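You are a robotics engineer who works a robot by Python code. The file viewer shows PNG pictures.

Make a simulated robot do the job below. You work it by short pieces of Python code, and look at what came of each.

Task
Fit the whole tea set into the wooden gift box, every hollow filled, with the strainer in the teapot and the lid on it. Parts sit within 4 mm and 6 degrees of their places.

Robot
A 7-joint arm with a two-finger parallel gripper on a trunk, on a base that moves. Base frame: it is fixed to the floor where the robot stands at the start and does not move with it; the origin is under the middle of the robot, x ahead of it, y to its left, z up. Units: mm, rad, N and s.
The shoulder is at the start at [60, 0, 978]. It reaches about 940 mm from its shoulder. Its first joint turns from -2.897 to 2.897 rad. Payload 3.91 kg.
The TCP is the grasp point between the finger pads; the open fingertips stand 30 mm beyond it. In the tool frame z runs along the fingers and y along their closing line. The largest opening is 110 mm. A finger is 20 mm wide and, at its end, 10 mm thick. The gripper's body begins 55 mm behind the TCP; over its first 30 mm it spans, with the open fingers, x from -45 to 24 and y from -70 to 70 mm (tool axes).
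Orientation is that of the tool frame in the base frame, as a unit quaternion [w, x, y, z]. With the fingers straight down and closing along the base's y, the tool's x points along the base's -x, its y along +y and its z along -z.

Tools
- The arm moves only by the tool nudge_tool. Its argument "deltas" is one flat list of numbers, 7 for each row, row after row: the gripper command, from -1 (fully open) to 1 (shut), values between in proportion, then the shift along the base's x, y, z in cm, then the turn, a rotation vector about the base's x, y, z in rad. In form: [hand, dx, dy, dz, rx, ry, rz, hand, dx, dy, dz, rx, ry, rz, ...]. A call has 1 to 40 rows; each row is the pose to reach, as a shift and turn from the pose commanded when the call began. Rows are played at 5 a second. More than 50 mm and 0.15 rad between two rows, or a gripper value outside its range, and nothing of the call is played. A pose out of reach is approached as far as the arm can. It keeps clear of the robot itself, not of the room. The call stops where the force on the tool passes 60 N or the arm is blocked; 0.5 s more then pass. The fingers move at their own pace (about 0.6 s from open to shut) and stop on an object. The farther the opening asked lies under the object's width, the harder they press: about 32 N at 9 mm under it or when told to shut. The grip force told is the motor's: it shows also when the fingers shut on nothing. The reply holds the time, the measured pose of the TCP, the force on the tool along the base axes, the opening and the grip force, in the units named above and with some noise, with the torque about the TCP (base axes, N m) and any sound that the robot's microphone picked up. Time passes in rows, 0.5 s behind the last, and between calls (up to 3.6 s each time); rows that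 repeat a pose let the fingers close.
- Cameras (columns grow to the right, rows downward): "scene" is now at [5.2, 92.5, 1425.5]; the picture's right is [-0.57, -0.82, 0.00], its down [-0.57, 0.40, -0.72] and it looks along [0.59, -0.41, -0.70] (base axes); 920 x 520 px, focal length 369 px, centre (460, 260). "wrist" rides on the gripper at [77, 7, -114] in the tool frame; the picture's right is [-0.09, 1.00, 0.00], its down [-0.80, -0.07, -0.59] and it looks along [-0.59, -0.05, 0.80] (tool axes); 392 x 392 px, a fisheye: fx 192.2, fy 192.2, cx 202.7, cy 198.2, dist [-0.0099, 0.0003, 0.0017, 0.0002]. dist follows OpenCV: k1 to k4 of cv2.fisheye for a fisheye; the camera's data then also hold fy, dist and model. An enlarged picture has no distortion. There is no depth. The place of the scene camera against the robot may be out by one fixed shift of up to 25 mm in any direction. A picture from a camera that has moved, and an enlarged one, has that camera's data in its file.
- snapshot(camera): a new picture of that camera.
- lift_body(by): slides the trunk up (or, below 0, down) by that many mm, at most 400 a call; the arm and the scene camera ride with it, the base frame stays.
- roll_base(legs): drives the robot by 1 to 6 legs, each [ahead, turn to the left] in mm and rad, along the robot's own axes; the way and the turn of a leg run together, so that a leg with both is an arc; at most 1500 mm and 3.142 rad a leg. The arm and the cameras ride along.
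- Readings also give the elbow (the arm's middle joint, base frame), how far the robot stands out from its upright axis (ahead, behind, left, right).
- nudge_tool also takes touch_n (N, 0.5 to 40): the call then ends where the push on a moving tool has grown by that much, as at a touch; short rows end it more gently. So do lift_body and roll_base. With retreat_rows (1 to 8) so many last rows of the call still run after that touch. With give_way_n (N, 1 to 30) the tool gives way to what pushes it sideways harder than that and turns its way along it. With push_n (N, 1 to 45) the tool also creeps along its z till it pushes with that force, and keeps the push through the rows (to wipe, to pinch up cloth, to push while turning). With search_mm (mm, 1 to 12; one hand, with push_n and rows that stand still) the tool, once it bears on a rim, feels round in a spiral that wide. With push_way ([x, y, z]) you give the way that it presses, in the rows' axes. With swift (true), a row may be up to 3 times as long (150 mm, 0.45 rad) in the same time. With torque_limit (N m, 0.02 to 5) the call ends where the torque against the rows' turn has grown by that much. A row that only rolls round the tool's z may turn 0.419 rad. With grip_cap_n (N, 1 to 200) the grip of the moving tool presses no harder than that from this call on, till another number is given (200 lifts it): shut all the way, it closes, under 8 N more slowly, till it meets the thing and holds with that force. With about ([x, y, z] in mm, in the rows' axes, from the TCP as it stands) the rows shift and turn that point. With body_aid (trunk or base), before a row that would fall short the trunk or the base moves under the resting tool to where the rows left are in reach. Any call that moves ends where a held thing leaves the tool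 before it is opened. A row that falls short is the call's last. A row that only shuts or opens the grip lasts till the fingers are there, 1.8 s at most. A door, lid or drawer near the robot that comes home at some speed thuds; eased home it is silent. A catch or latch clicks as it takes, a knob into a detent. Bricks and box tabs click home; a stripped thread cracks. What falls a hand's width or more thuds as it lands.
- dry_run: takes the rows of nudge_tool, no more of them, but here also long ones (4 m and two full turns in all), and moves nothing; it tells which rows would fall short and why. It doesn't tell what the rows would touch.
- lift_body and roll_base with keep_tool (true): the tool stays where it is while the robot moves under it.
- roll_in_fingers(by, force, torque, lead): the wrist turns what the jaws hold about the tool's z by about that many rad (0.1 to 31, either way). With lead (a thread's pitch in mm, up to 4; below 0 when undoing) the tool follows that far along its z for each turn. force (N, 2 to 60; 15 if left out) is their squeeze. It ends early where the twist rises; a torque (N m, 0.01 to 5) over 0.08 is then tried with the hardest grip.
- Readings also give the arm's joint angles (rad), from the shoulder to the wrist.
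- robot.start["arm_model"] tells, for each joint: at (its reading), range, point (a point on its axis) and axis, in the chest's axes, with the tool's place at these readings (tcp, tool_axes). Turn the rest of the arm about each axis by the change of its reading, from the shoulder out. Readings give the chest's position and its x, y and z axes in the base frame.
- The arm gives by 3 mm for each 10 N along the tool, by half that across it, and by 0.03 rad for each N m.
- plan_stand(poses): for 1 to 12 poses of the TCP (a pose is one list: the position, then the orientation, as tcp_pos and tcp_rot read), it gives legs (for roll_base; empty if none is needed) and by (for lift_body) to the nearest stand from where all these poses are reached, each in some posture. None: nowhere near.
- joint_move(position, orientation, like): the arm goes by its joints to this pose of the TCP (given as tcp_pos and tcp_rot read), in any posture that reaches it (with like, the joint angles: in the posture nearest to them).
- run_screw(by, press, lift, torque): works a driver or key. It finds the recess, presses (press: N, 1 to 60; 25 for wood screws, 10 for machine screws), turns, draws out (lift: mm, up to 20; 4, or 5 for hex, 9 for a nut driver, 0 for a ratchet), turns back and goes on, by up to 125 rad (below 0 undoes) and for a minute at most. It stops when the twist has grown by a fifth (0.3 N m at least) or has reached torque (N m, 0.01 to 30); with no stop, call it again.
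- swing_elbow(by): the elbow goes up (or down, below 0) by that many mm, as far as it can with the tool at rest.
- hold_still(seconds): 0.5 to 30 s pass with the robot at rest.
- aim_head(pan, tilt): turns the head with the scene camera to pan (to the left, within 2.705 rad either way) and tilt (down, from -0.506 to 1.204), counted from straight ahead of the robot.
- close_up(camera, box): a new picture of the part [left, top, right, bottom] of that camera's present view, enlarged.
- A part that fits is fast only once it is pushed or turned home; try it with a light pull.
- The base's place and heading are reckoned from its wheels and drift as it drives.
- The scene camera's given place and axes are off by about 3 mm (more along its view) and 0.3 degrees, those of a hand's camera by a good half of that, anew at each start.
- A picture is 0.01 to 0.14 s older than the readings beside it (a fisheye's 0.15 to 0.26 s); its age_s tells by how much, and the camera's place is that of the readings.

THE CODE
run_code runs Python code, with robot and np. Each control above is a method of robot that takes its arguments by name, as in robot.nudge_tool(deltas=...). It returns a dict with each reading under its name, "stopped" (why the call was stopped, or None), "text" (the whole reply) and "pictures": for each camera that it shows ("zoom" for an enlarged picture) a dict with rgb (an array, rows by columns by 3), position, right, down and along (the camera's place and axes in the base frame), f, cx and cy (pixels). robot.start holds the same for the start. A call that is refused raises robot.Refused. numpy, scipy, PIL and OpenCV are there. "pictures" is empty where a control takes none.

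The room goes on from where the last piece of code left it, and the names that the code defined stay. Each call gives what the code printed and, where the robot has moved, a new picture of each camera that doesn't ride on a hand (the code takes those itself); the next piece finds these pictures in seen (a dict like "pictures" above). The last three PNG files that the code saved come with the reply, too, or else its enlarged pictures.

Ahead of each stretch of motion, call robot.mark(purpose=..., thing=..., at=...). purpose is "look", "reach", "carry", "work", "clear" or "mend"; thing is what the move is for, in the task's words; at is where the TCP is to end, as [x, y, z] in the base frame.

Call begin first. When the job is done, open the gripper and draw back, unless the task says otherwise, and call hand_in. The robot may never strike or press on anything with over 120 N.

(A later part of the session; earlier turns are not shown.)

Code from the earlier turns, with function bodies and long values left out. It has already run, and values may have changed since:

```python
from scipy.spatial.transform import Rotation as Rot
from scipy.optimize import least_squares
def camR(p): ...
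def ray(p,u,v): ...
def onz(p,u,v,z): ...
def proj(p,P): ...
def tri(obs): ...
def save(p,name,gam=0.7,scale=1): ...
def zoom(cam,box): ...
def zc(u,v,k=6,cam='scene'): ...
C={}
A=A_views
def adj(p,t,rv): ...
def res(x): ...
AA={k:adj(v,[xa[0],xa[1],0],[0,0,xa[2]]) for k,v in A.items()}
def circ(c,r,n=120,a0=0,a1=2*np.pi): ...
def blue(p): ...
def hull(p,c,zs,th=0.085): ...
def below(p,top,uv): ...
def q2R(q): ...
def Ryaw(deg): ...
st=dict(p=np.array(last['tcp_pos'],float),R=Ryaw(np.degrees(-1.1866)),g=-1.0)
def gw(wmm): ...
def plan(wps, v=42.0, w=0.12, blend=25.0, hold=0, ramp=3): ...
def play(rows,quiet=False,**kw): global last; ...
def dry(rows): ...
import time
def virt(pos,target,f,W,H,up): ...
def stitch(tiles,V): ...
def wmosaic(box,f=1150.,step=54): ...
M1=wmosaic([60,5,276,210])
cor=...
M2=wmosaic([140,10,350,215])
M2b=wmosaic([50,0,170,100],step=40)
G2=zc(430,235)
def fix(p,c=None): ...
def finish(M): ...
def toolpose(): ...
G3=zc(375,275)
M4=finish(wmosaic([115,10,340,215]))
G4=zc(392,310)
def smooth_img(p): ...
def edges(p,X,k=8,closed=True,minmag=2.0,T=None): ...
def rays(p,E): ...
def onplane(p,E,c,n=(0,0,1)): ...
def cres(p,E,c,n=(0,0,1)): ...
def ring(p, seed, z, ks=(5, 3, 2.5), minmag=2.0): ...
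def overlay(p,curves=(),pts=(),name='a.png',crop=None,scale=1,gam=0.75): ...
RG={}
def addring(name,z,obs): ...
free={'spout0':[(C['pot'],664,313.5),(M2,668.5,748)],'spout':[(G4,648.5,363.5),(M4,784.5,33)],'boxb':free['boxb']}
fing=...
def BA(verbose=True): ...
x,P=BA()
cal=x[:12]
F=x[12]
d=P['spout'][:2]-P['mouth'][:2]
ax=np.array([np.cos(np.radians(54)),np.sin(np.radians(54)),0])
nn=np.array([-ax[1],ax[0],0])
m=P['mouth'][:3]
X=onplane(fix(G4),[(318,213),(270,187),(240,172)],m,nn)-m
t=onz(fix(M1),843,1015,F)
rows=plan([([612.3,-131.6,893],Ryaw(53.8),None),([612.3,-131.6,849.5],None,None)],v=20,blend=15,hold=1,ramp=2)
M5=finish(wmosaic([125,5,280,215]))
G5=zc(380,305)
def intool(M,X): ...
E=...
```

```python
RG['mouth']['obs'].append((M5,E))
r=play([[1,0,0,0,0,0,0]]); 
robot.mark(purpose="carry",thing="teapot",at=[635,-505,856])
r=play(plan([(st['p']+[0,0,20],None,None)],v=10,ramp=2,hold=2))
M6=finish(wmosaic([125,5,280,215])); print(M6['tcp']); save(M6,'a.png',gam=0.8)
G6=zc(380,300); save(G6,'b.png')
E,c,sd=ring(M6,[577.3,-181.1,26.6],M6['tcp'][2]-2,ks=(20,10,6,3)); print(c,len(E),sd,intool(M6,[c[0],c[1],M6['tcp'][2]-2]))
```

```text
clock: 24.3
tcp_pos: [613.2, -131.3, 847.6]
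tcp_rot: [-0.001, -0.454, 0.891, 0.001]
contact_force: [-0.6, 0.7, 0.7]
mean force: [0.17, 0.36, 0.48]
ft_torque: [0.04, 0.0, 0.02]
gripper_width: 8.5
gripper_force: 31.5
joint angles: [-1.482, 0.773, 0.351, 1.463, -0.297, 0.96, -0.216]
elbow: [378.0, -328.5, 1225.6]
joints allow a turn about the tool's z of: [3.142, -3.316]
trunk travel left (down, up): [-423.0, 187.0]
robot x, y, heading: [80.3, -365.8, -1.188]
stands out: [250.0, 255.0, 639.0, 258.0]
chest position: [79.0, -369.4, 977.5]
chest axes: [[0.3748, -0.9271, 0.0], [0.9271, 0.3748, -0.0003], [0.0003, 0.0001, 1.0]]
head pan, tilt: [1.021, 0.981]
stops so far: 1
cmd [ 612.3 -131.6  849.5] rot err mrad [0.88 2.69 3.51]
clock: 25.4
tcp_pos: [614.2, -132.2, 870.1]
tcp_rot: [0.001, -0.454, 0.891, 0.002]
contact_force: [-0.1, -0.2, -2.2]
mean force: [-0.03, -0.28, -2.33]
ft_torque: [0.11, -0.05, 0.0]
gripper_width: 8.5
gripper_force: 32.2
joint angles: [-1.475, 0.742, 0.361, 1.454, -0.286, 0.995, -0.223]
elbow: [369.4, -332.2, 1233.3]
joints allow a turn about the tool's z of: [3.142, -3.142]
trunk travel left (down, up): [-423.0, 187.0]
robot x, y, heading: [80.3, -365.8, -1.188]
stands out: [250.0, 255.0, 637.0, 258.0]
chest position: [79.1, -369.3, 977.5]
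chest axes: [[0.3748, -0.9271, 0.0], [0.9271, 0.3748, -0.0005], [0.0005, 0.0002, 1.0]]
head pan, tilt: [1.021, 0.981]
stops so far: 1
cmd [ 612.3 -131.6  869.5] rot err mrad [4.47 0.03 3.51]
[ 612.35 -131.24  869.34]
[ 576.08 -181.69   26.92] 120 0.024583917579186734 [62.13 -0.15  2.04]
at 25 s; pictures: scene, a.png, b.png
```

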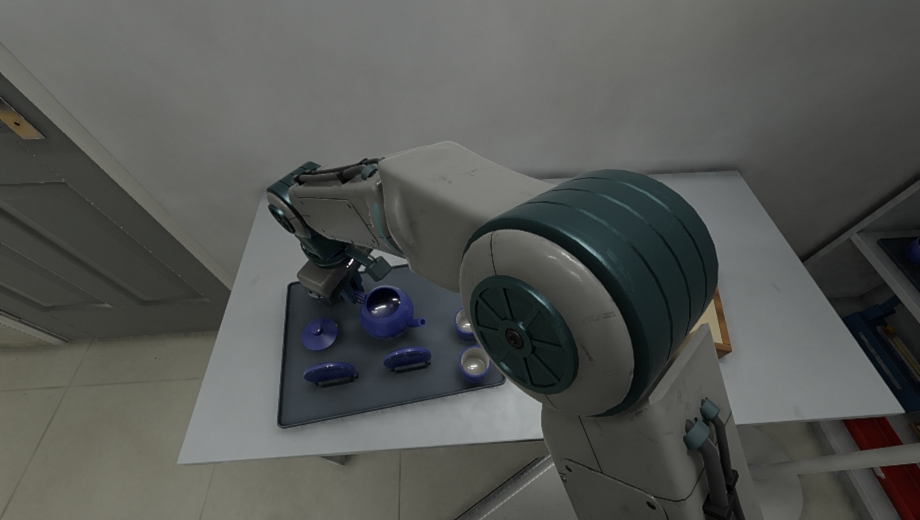

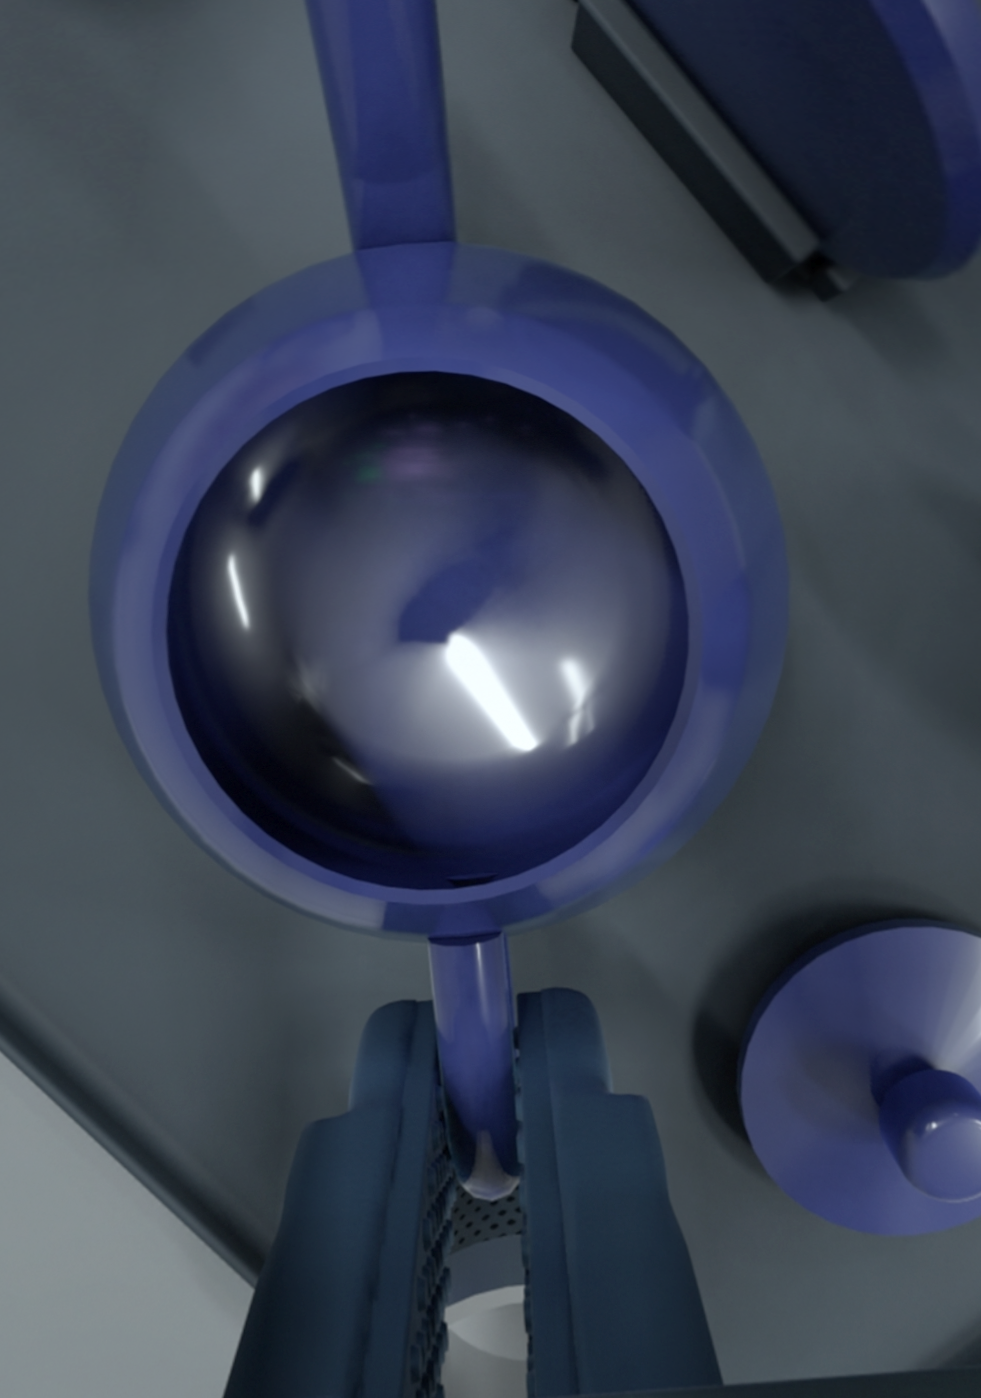

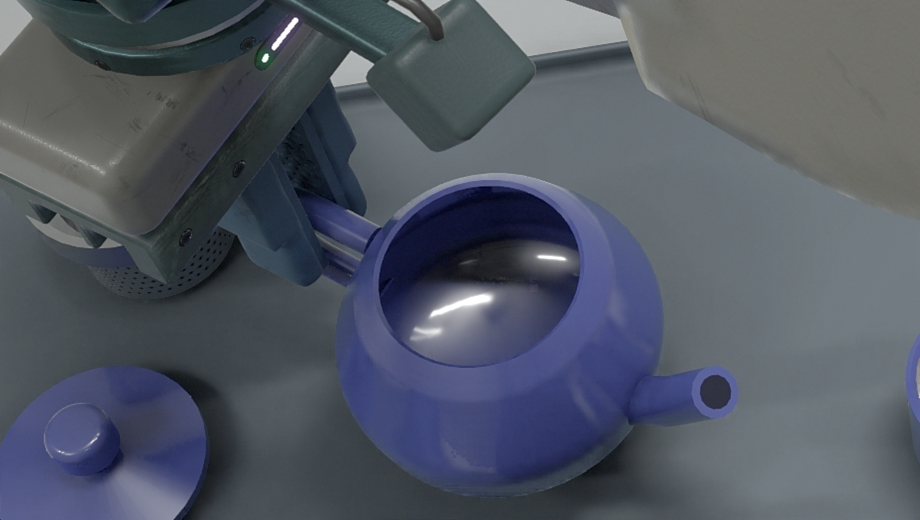

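```python
def u(deg): return np.array([np.cos(np.radians(deg)),np.sin(np.radians(deg)),0])
tp=np.r_[P['hP'][:2],0]+62.2*u(69.5)
robot.mark(purpose="carry",thing="teapot",at=[float(tp[0]),float(tp[1]),855])
rows=plan([([614,-135,925],None,None),(tp+[0,0,925],Ryaw(69.5),None),(tp+[0,0,894],None,None)],v=32,blend=30,hold=2)
print(len(rows),dry(rows))
r=play(rows)
M7=finish(wmosaic([110,5,330,215])); print(M7['tcp']); save(M7,'a.png',gam=0.8)
G7=zc(605,265,k=5); save(G7,'b.png')
```

```text
18 every row is in reach
clock: 29.1
tcp_pos: [635.1, -505.4, 892.2]
tcp_rot: [0.0, -0.568, 0.823, 0.0]
contact_force: [-1.0, -0.1, -1.6]
mean force: [0.13, 0.08, -2.28]
ft_torque: [0.15, -0.03, -0.01]
gripper_width: 8.5
gripper_force: 32.1
joint angles: [-0.747, 0.602, 0.405, 1.646, -0.276, 0.953, -1.145]
elbow: [328.0, -515.0, 1269.6]
joints allow a turn about the tool's z of: [5.061, -2.443]
trunk travel left (down, up): [-423.0, 187.0]
robot x, y, heading: [80.3, -365.8, -1.188]
stands out: [411.0, 255.0, 521.0, 258.0]
chest position: [79.0, -369.5, 977.5]
chest axes: [[0.3748, -0.9271, -0.0001], [0.9271, 0.3748, -0.0003], [0.0003, 0.0, 1.0]]
head pan, tilt: [1.021, 0.981]
stops so far: 1
cmd [ 635.76 -504.55  894.  ] rot err mrad [ 0.    0.   -4.82]
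[ 635.13 -503.21  892.72]
at 29 s; pictures: scene, a.png, b.png
```

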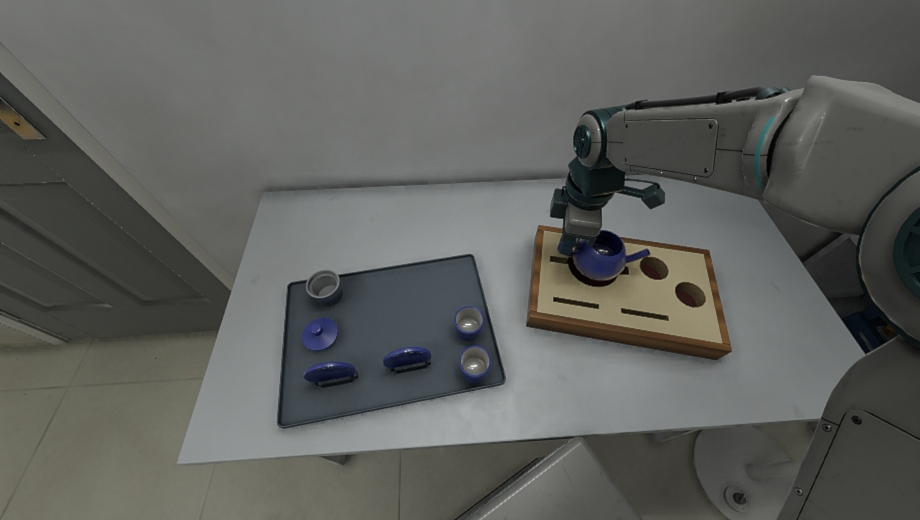

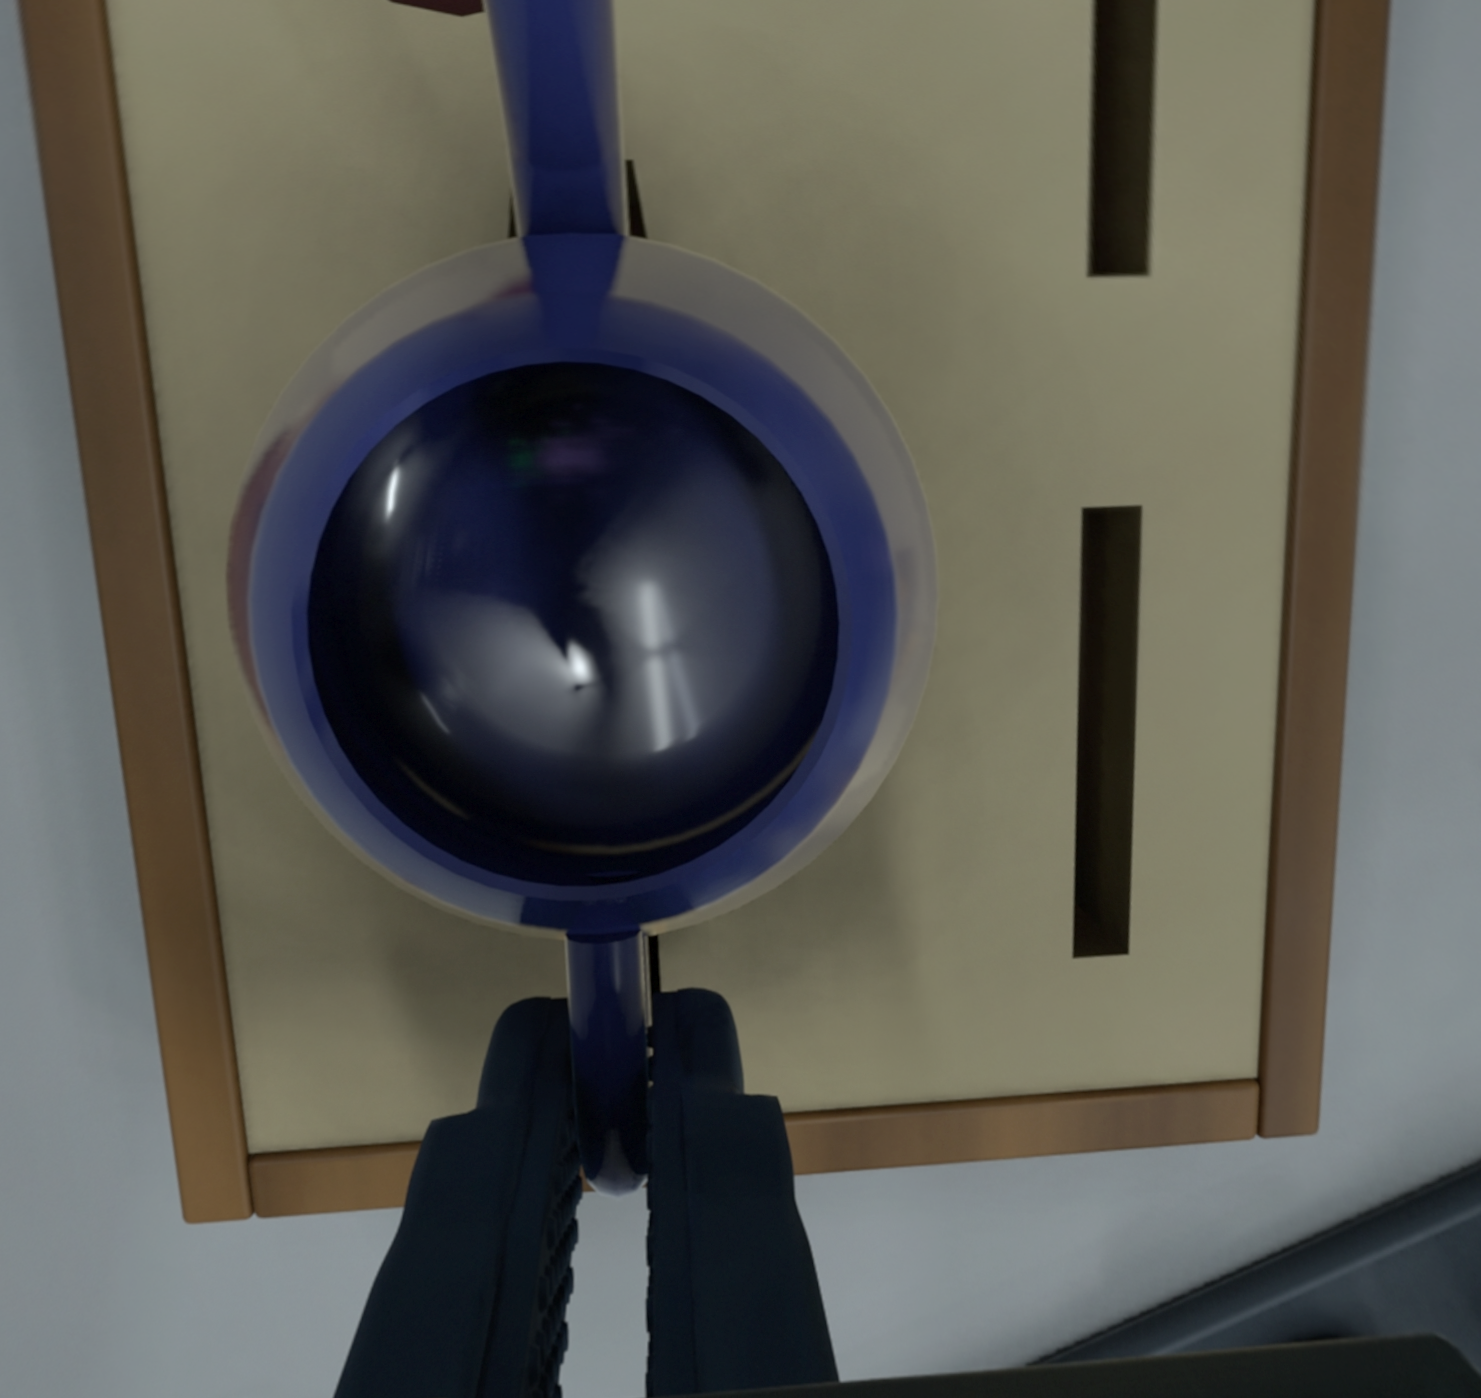

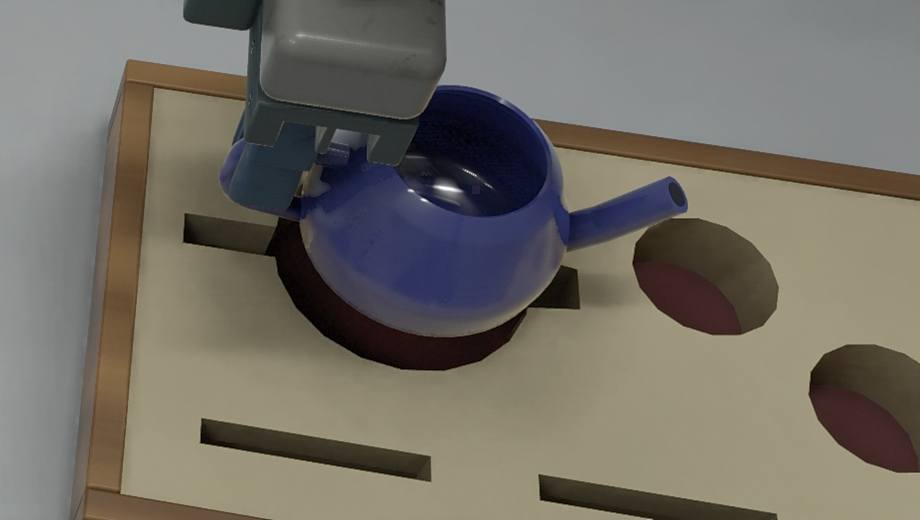

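```python
def boxfit(M,obs,freez=True):
    pf=fix(M); ks=list(obs); X=np.array([P[k][:3] for k in ks]); uv=np.array([obs[k] for k in ks]); c0=X.mean(0)
    Tf=lambda q,Y: Rot.from_euler('z',q[3],degrees=True).apply(np.array(Y)-c0)+c0+q[:3]
    s=least_squares(lambda q:np.r_[(proj(pf,Tf(q,X))-uv).ravel(),q[2]*(0.1 if freez else 100)],np.zeros(4)); print('box shift',s.x,'res',s.fun)
    return lambda Y:Tf(s.x,Y)
o7=dict(a=(1072.5,958),b=(1129,954),c=(1082,507.5),d=(1142,505.5),e=(1087.5,275.5),f=(1150,276),BL=(248,1153),FL=(1258,1078),sp4=(633,160))
Tb=boxfit(M7,o7); print('hollow in M7',Tb(P['hP'][:3]))
for dz in (1.2,0):
    E,c,sd=ring(M7,[(308,625),(572,362),(839,625),(580,885)],M7['tcp'][2]-dz); print(c,len(E),sd,intool(M7,[c[0],c[1],M7['tcp'][2]-dz]))
zb=M7['tcp'][2]-36
print('belly',ring(M7,[(227,580),(937,590),(760,285),(420,895),(800,865)],zb,minmag=1)[1:])
Tg=boxfit(G7,dict(h1=(185,213.5),h2=(183,243),a=(201.5,418.5),b=(200,443),c=(431,457),d=(431,482),sp4=(580,309)),freez=False); print('hollow in G7',Tg(P['hP'][:3]))
print('mouth G7',ring(G7,[(445,91),(510,110),(547,165),(520,208),(470,216),(410,185)],M7['tcp'][2]-1.2)[1:])
zs_=zc(190,33,cam='wrist'); zs_.update(cam='wrist',Rt=M7['Rt']); save(zs_,'a.png',scale=2)
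print(onz(fix(G7),677.5,193.5,M7['tcp'][2]-1.2-5.4), 1000*Rot.from_matrix(M7['Rt']@Ryaw(69.5).as_matrix().T).as_rotvec())
```

```text
box shift [ 0.13  1.81  2.27 -0.24] res [ 1.91  0.13  0.02  1.28  2.15  0.17  0.14  0.7   0.33 -0.43 -1.73 -1.25  0.95 -0.14 -3.12  0.01 -0.7  -0.28  0.23]
hollow in M7 [ 613.94 -561.22  821.82]
[ 613.22 -561.45   26.76] 120 0.03127178947367192 [62.22 -0.09  1.24]
[ 613.11 -561.56   26.49] 120 0.03095165343482215 [62.37 -0.01  0.04]
belly (array([ 613.57, -560.74,   46.3 ]), 0.09307403437141772)
box shift [ 0.38 -0.16 -0.   -0.11] res [ 0.25  0.13  0.09 -0.8  -0.01  0.17 -0.42  0.66 -0.05 -0.19  0.14  0.15  0.04 -0.22 -0.  ]
hollow in G7 [ 614.26 -563.03  819.55]
mouth G7 (array([ 612.02, -562.38,   26.59]), 0.09582215629391569)
[ 586.88 -629.03  886.12] [ 0.62  3.52 -3.3 ]
at 29 s; pictures: a.png
```

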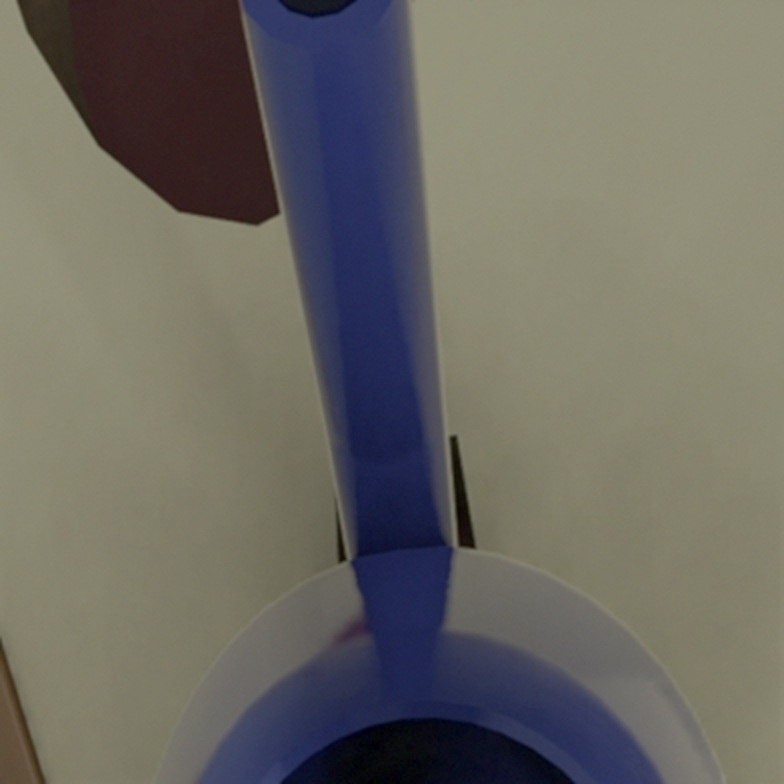

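```python
def descend(dxy,depth,slow=8,fast=4.5,fine=1.3,dyaw=0,settle=8):
    zs=list(np.linspace(0,depth-slow,int(np.ceil((depth-slow)/fast))+1)[1:])+list(np.linspace(depth-slow,depth,int(np.ceil(slow/fine))+1)[1:])
    rows=[]
    for z_ in zs:
        k=min(1,z_/settle); rows.append([st['g'],k*dxy[0]/10,k*dxy[1]/10,-z_/10,0,0,k*np.radians(dyaw)])
    return np.array(rows)
r=play(descend([0.7,0.0],41,slow=10),touch_n=4)
M8=finish(wmosaic([110,5,330,215])); print(M8['tcp']); save(M8,'a.png',gam=0.8)
G8=zc(600,265,k=5); save(G8,'b.png')
```

```text
clock: 32.5
tcp_pos: [636.9, -503.6, 856.6]
tcp_rot: [-0.001, -0.567, 0.823, 0.001]
contact_force: [0.0, -0.7, -2.5]
ft_torque: [0.12, -0.07, -0.02]
gripper_width: 8.5
gripper_force: 32.2
joint angles: [-0.777, 0.658, 0.37, 1.663, -0.29, 0.878, -1.131]
elbow: [345.6, -518.0, 1256.1]
joints allow a turn about the tool's z of: [5.061, -2.443]
trunk travel left (down, up): [-423.0, 187.0]
robot x, y, heading: [80.3, -365.8, -1.188]
stands out: [412.0, 255.0, 524.0, 258.0]
chest position: [78.6, -368.6, 978.0]
chest axes: [[0.3748, -0.9271, -0.0001], [0.9271, 0.3748, -0.0003], [0.0004, 0.0, 1.0]]
head pan, tilt: [1.021, 0.981]
stops so far: 1
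stopped in row 14: the force on the tool changed by as much as was asked; the commanded pose now lies on the row's line, as far along as the tool got
cmd [ 636.9 -503.6  856.6] rot err mrad [0. 0. 0.]
[ 637.83 -502.6   856.07]
at 32 s; pictures: scene, a.png, b.png
```

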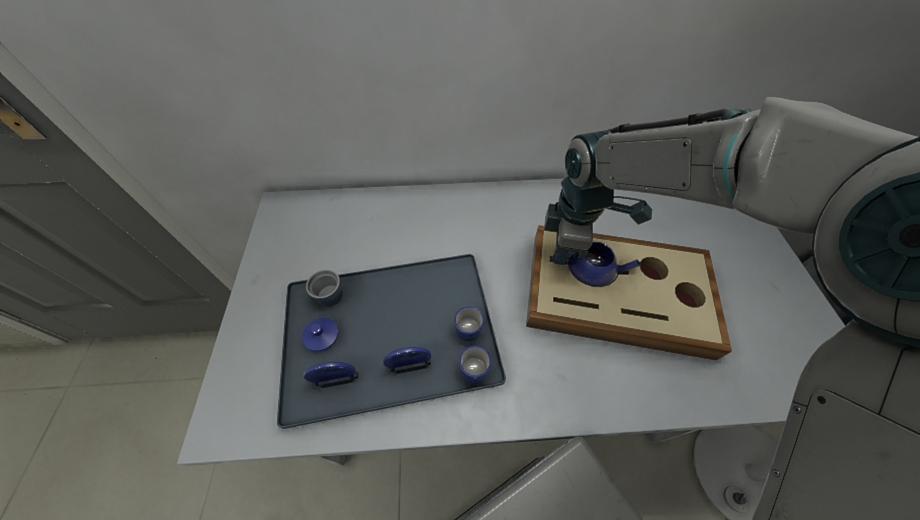

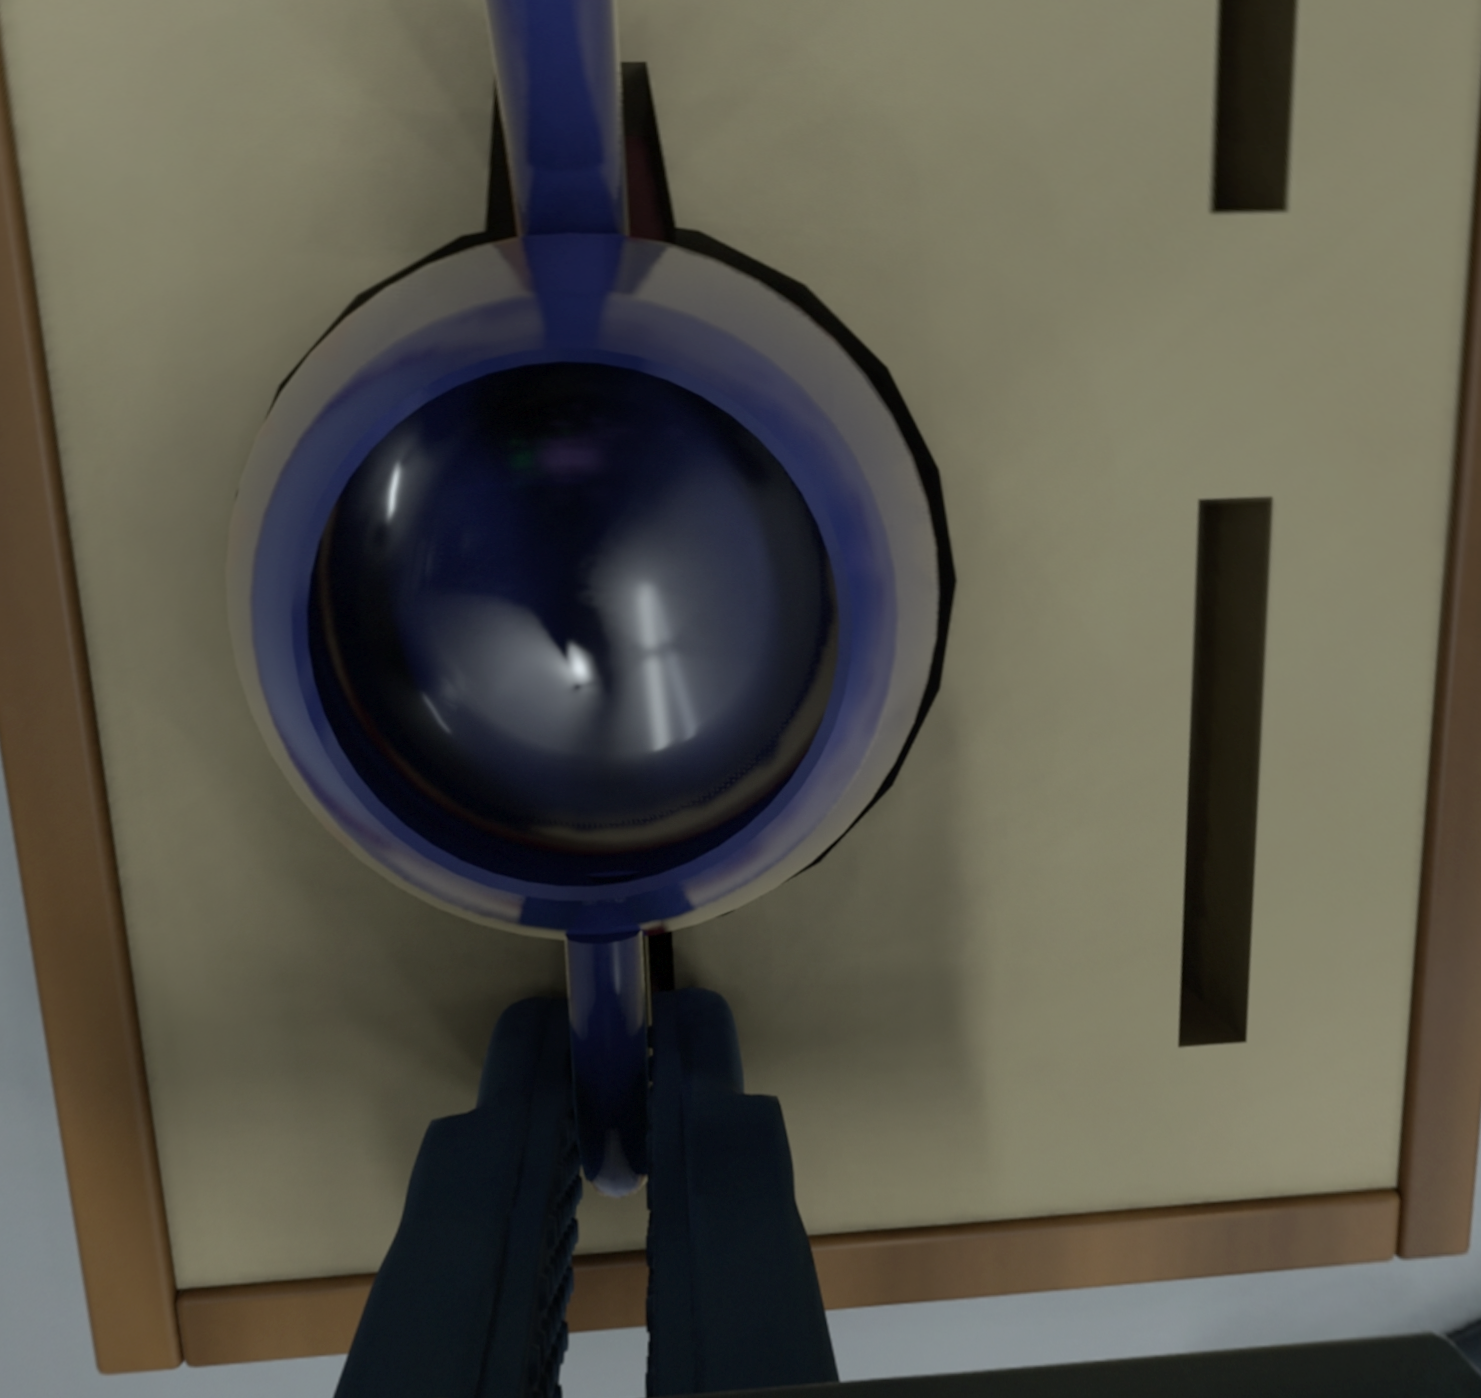

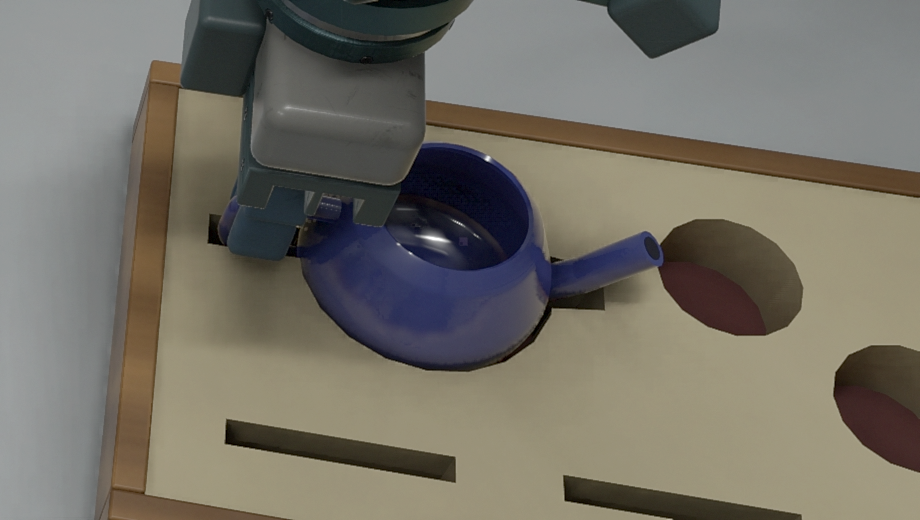

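```python
o8=dict(a=(1178.5,1046.5),b=(1246.5,1042),c=(1199,499),d=(1273,497),e=(1211,212),f=(1288,211),BL=(177,1290),FL=(1397,1188),sp4=(646,62))
Tb=boxfit(M8,o8); print('hollow',Tb(P['hP'][:3]))
E,c,sd=ring(M8,[(308,625),(572,362),(839,625),(580,885)],M8['tcp'][2]-1); print(c,M8['tcp'][2]-1)
print('tray z', tri([(fix(M4),1025,286),(fix(M5),797,262),(fix(M6),770,285)]),tri([(fix(M2),836,644),(fix(M4),883,73),(fix(M6),571,47)]))
print(1000*Rot.from_matrix(M8['Rt']@Ryaw(69.5).as_matrix().T).as_rotvec())
```

```text
box shift [ 0.38  1.81  2.07 -0.26] res [ 2.38  0.53  0.12  1.08  2.83  0.86 -0.31  0.98  0.26 -1.64 -2.31 -0.82  0.27 -0.55 -2.82 -0.48 -0.41  0.18  0.21]
hollow [ 614.18 -561.24  821.62]
[ 615.79 -560.82   26.73] 855.0656703969153
tray z (array([ 502.17, -183.23,  777.71]), [0.5168495425142523, 0.6375237258374987, 0.6898343776043627]) (array([ 506.12, -232.76,  785.54]), [0.871296376744036, 0.36031394781735887, 1.1231406442942384])
[-0.48  2.92 -5.19]
at 32 s; pictures: none, as the robot has not moved
```

```python
st['p']=np.array([636.46,-504.55,856.6]); st['R']=Ryaw(69.5)
robot.mark(purpose="clear",thing="teapot",at=[636,-500,915])
r=play([[1,-0.1,-0.02,-0.07,0,0,0],[gw(28),-0.1,-0.02,-0.07,0,0,0]])
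Gp=zc(600,265,k=5); save(Gp,'c.png')
rows=plan([(st['p']+[0,0,72],None,None),([652.5,-80,928],None,gw(80)),([652.5,-73.5,892],None,None)],v=42,blend=28,hold=2)
n0=3
robot.mark(purpose="reach",thing="strainer",at=[653,-73,850])
print(len(rows),dry(rows))
r=play(rows)
M9=finish(wmosaic([125,50,290,215])); print(M9['tcp']); save(M9,'a.png',gam=0.8)
G9=zc(325,285); save(G9,'b.png')
```

```text
clock: 33.1
tcp_pos: [635.4, -505.0, 855.4]
tcp_rot: [0.0, -0.571, 0.821, 0.0]
contact_force: [0.2, 0.7, 0.6]
ft_torque: [0.02, 0.02, 0.01]
gripper_width: 27.4
gripper_force: 0.1
joint angles: [-0.771, 0.654, 0.372, 1.67, -0.291, 0.874, -1.14]
elbow: [345.3, -517.6, 1261.7]
joints allow a turn about the tool's z of: [5.061, -2.443]
trunk travel left (down, up): [-423.0, 187.0]
robot x, y, heading: [80.3, -365.8, -1.188]
stands out: [412.0, 255.0, 523.0, 258.0]
chest position: [78.6, -368.5, 978.1]
chest axes: [[0.3748, -0.9271, 0.0], [0.9271, 0.3748, -0.0003], [0.0003, 0.0001, 1.0]]
head pan, tilt: [1.021, 0.981]
stops so far: 1
cmd [ 635.46 -504.75  855.9 ] rot err mrad [0.   0.   2.39]
17 every row is in reach
clock: 36.7
tcp_pos: [653.2, -74.7, 892.5]
tcp_rot: [0.0, -0.569, 0.822, 0.002]
contact_force: [0.8, -0.6, -0.3]
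mean force: [0.18, -0.12, -0.37]
ft_torque: [-0.02, 0.0, 0.03]
gripper_width: 78.5
gripper_force: 0.1
joint angles: [-1.536, 0.908, 0.435, 1.087, -0.358, 1.216, -0.454]
elbow: [397.1, -299.2, 1187.3]
joints allow a turn about the tool's z of: [3.665, -2.793]
trunk travel left (down, up): [-423.0, 187.0]
robot x, y, heading: [80.3, -365.8, -1.188]
stands out: [250.0, 255.0, 700.0, 258.0]
chest position: [78.5, -368.5, 978.1]
chest axes: [[0.3748, -0.9271, 0.0], [0.9271, 0.3748, -0.0002], [0.0002, 0.0001, 1.0]]
head pan, tilt: [1.021, 0.981]
stops so far: 1
cmd [652.5 -73.5 892. ] rot err mrad [ 3.29  2.28 -2.04]
[653.92 -73.42 892.81]
at 37 s; pictures: scene, c.png, a.png, b.png
```

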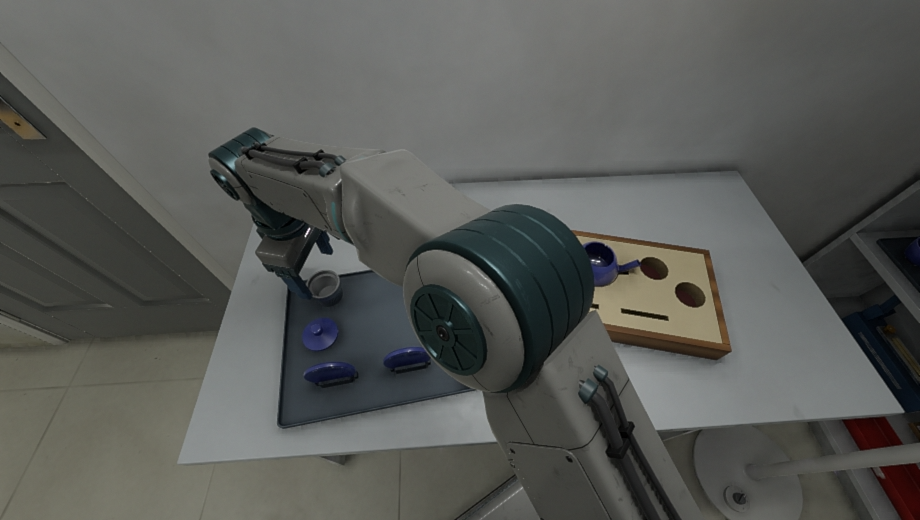

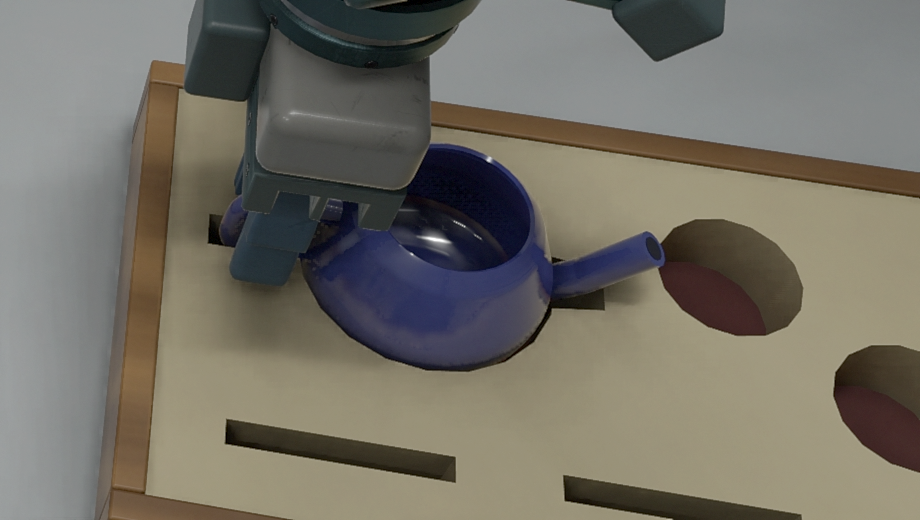

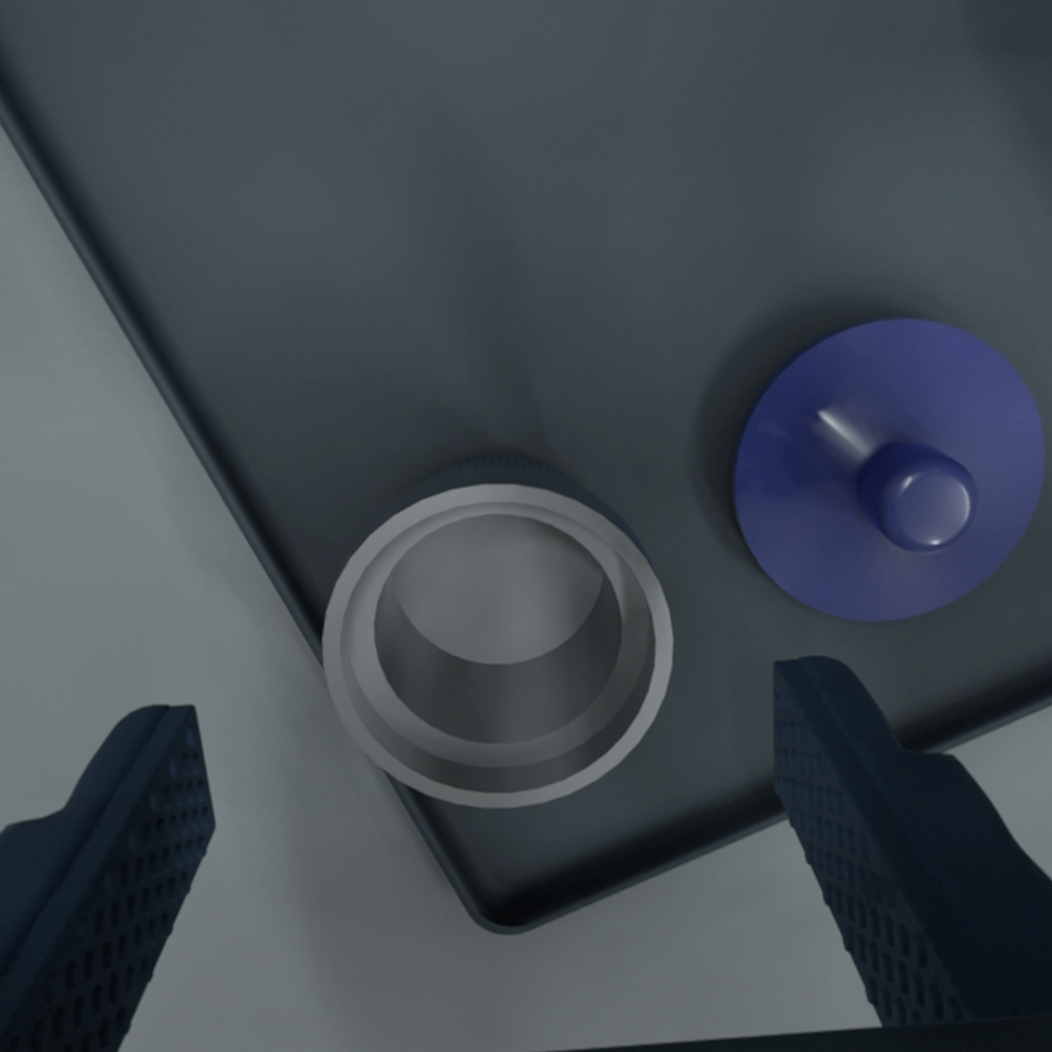

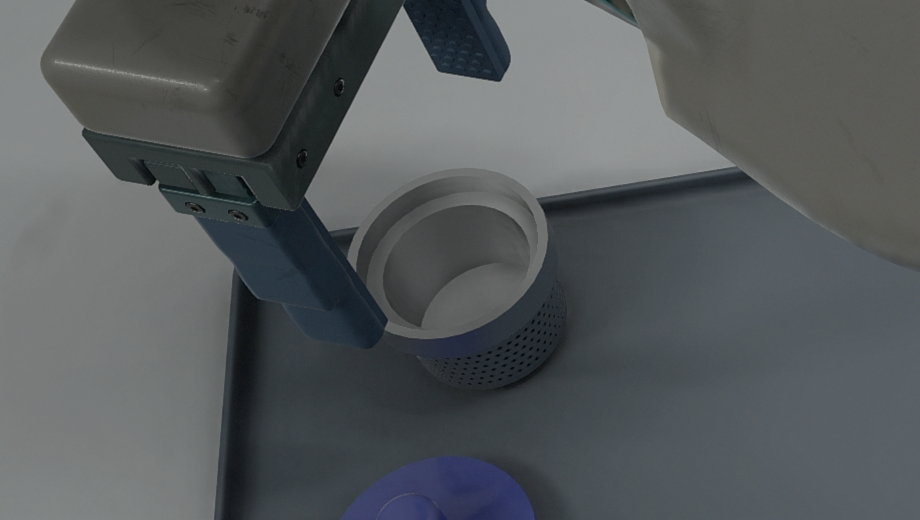

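```python
E,c,sd=ring(M9,[(323,652),(498,484),(673,640),(498,808)],831); print('strn',c,sd); RG['strn']['obs'].append((M9,E))
E,c,sd=ring(M9,[(735,490),(905,318),(1046,455),(875,621)],794); print('lid',c,sd); RG['lid']['obs'].append((M9,E))
for M,o in ((M7,o7),(M8,o8)):
    for k,uv in o.items(): cor[k].append((M,)+uv)
cor['FL']=[o for o in cor['FL'] if o[0] is not C['cups']]
fing+=[(M9,M9,1,-39.25,193,705),(M9,M9,1,39.25,774,662),(G9,M9,1,-39.25,501,81),(G9,M9,-1,-39.25,438,71),(G9,M9,1,39.25,388,321),(G5,M5,1,-17.55,391,201),(G5,M5,1,17.55,319,304)]
VIEWS=[M1,M2,M4,M5,M7,M8,M9]
for i,M in enumerate(VIEWS): M['vi']=i
M2b['vi']=1
def BA2():
    ck=list(cor);fk=list(free);rk=list(RG);nv=len(VIEWS)
    x0=np.r_[cal,820,10,30,1,np.concatenate([P[k][:2] for k in ck]),np.concatenate([P[k] for k in fk]),np.concatenate([RG[k]['c'] for k in rk]),np.zeros(6*nv)]
    def un(x):
        Q={k:np.r_[x[16+2*i:18+2*i],x[12]] for i,k in enumerate(ck)}; o=16+2*len(ck)
        Q.update({k:x[o+3*i:o+3*i+3] for i,k in enumerate(fk)}); o+=3*len(fk)
        for i,k in enumerate(rk):
            c=x[o+4*i:o+4*i+4].copy()
            if k in('hA','hB','hP'): c[2]=x[12]
            Q[k]=c
        return Q
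    def res(x,parts=False):
        c=x[:12];Q=un(x);o=[];o2=[];o3=[];cache={};dv=x[-6*nv:].reshape(nv,6)
        def F_(p):
            if id(p) not in cache:
                q=fix(p,c)
                if 'vi' in p: q=adj(q,dv[p['vi'],:3],dv[p['vi'],3:]/1000)
                cache[id(p)]=q
            return cache[id(p)]
        for k in ck+fk:
            for p,u_,v in (cor.get(k) or free[k]): o+=list((proj(F_(p),Q[k])[0]-[u_,v]))
        for p,M,sx,y,u_,v in fing:
            X=M['tcp']+M['Rt']@[sx*x[13],y+np.sign(y)*x[15],x[14]]; d=dv[M['vi']]
            X=X+d[:3]+np.cross(d[3:]/1000,X-M['position'])
            o2+=list((proj(F_(p),X)[0]-[u_,v])/1.5)
        for k in rk:
            for p,E in RG[k]['obs']: o3.append(cres(F_(p),E,Q[k])/0.15*np.sqrt(6/len(E)))
        if parts: return np.array(o),np.array(o2),[round(float(np.sqrt((a**2).sum()/6)*.15),2) for a in o3],dv
        return np.r_[o,o2,np.concatenate(o3),c[:3]/15,c[3:6]/5,c[6:9]/1.5,c[9:]/3,(x[13]-10)/.7,(x[14]-30)/.5,(x[15]-1)/1,(x-x0)*1e-4,(dv[:,:3]/0.9).ravel(),(dv[:,3:]/2).ravel()]
    s=least_squares(res,x0,loss='soft_l1',max_nfev=25); sd=np.sqrt(np.diag(np.linalg.inv(s.jac.T@s.jac)))
    print('cal',s.x[:16]);print('sd',sd[:16])
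    for a in res(s.x,True)[1:]: print(a)
    Q=un(s.x)
    for k in rk: RG[k]['c']=Q[k]
    return s.x,Q
t0=time.time(); x,P=BA2(); cal=x[:12]; F=x[12]; print(time.time()-t0)
for k in P: print(k,P[k])
```

```text
strn [652.35 -73.22  29.28] 0.05310920870625493
lid [574.32 -59.5   30.33] 0.0630028791626326
cal [ 15.95  -1.25 -12.99  -0.2   -0.41  -1.09  -0.76  -0.25  -0.7   -0.22  -1.61  -1.76 821.87   9.61  30.06   0.97]
sd [1.17 1.13 1.35 1.21 1.5  1.68 0.37 0.29 0.66 1.5  1.6  1.58 0.89 0.18 0.49 0.12]
[-0.82  0.29  0.85 -1.36 -0.17  0.84 -1.05  0.21 -0.49 -0.09  0.04 -0.5  -0.61  1.44 -0.47  0.24 -0.59 -0.57  0.61 -0.35  0.64 -0.26  0.55  0.2
  0.09 -0.38 -0.73  1.04 -0.07  0.88 -0.47 -0.    0.96 -0.21 -0.05 -0.44]
[0.12, 0.11, 0.07, 0.05, 0.03, 0.05, 0.03, 0.03, 0.04, 0.05, 0.08, 0.05, 0.06, 0.06, 0.12, 0.06, 0.15, 0.14, 0.16, 0.14, 0.17, 0.17]
[[ 0.29  1.19  0.63  2.09 -1.2  -5.34]
 [-0.38  0.01  0.99 -0.19  0.93  0.44]
 [-0.58 -0.08  0.13  0.09 -0.28 -0.24]
 [ 0.08 -0.14 -0.37 -0.02  0.1   0.54]
 [ 0.34 -0.33 -0.36 -0.82 -0.13  0.06]
 [ 0.27 -0.47 -0.03 -0.13  0.16  0.23]
 [-0.13  0.22 -0.72 -0.09  0.03 -0.06]]
5.673215389251709
h1 [ 648.85 -489.24  821.87]
h2 [ 636.48 -484.57  821.87]
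sp3 [ 600.75 -624.32  821.87]
sp4 [ 584.16 -618.13  821.87]
a [ 564.28 -468.94  821.87]
b [ 554.78 -465.34  821.87]
c [ 536.8  -542.53  821.87]
d [ 527.34 -538.91  821.87]
e [ 524.05 -576.39  821.87]
f [ 514.6  -572.69  821.87]
g [ 496.56 -649.93  821.87]
h [ 487.15 -646.28  821.87]
BL [ 708.7  -495.48  821.87]
BR [ 603.88 -776.07  821.87]
FL [ 540.53 -432.52  821.87]
spout0 [ 560.21 -256.16  841.59]
spout [ 535.44 -238.97  841.76]
boxb [ 533.76 -418.1   780.32]
mouth0 [ 602.14 -198.72  847.34   26.57]
mouth [ 577.18 -181.45  847.23   26.6 ]
cup1i [ 542.44 -315.28  829.53   21.98]
cup2i [ 472.11 -311.85  829.56   21.98]
lid [574.85 -60.25 794.58  30.02]
strn [652.08 -73.36 831.46  29.  ]
hA [ 590.48 -669.69  821.87   25.65]
hB [ 528.49 -707.27  821.87   25.64]
hP [ 614.83 -561.58  821.87   46.41]
at 37 s; pictures: none, as the robot has not moved
```

```python
def fitzr(obs,cxy,z0,r0,fixr=False,fixz=False):
    def f(q): return np.r_[np.concatenate([cres(fix(p),np.array(E,float),[cxy[0],cxy[1],q[0],q[1]]) for p,E in obs]),(q[1]-r0)*(100 if fixr else 1e-3),(q[0]-z0)*(100 if fixz else 1e-3)]
    s=least_squares(f,[z0,r0]); return s.x,s.fun[:-2]
cs=P['strn']
print('inner',fitzr([(M9,[(341,652),(498,501),(656,640),(498,792)])],cs,831.5,26,fixz=True))
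print('ledge',fitzr([(M9,[(374,630),(498,515),(622,625),(498,743)])],cs,820,22))
print('floor',fitzr([(M9,[(398,598),(500,663),(603,580),(440,645),(570,637)])],cs,786,22,fixr=True))
print('collar bottom',fitzr([(G9,[(445,359),(500,343)])],cs,820,29,fixr=True))
print('basket',fitzr([(G9,[(480,388),(540,362),(566,315),(430,370)])],cs,784,24,fixz=True))
cl=P['lid']
print('knob top',tri([(fix(C['str']),374,370),(fix(M9),932,509),(fix(M4),1123,998),(fix(M2),993,1261)]))
for p,E in ((M9,[(890,443),(858,492),(945,455),(978,500),(925,551),(880,535)]),(C['str'],[(343,380),(380,342),(419,378),(383,415)])):
    o=np.array(fix(p)['position']); d=rays(fix(p),np.array(E,float)); t=((cl[:2]-o[:2])@d[:,:2].T)/(d[:,:2]**2).sum(1); X=o+d*t[:,None]; print(np.c_[np.linalg.norm(X[:,:2]-cl[:2],axis=1),X[:,2]])
overlay(M9,[circ([cl[0],cl[1],zz],rr) for zz,rr in ((818,8.8),(812,9),(806,8.8))],crop=[720,300,1052,640],scale=2.5,name='a.png')
overlay(C['str'],[circ([cl[0],cl[1],zz],rr) for zz,rr in ((818,8.8),(812,9),(806,8.8))],crop=[270,290,530,520],scale=3.5,name='b.png')
save(A['strainer']['rgb'][260:425,245:450],'c.png',gam=0.5,scale=4)
```

```text
inner (array([831.5,  26.2]), array([ 0.15, -0.  , -0.12, -0.03]))
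ledge (array([822.84,  21.41]), array([ 0.35, -0.11, -0.12, -0.11]))
floor (array([785.73,  22.  ]), array([ 0.14,  0.15, -0.3 , -0.16,  0.03]))
collar bottom (array([819.17,  29.  ]), array([ 0.06, -0.05]))
basket (array([784. ,  21.3]), array([-0.59, -1.13,  0.66,  1.06]))
knob top (array([575.46, -59.66, 814.06]), [0.6620751176016354, 1.4763875321764088, 0.37595001824987934, 1.2291655141592912])
[[  5.15 785.09]
 [  6.24 788.98]
 [  8.86 809.04]
 [  5.58 828.45]
 [  6.25 826.41]
 [  9.41 810.42]]
[[  7.85 822.65]
 [  5.54 826.94]
 [  7.83 798.52]
 [  5.73 793.94]]
at 37 s; pictures: a.png, b.png, c.png
```

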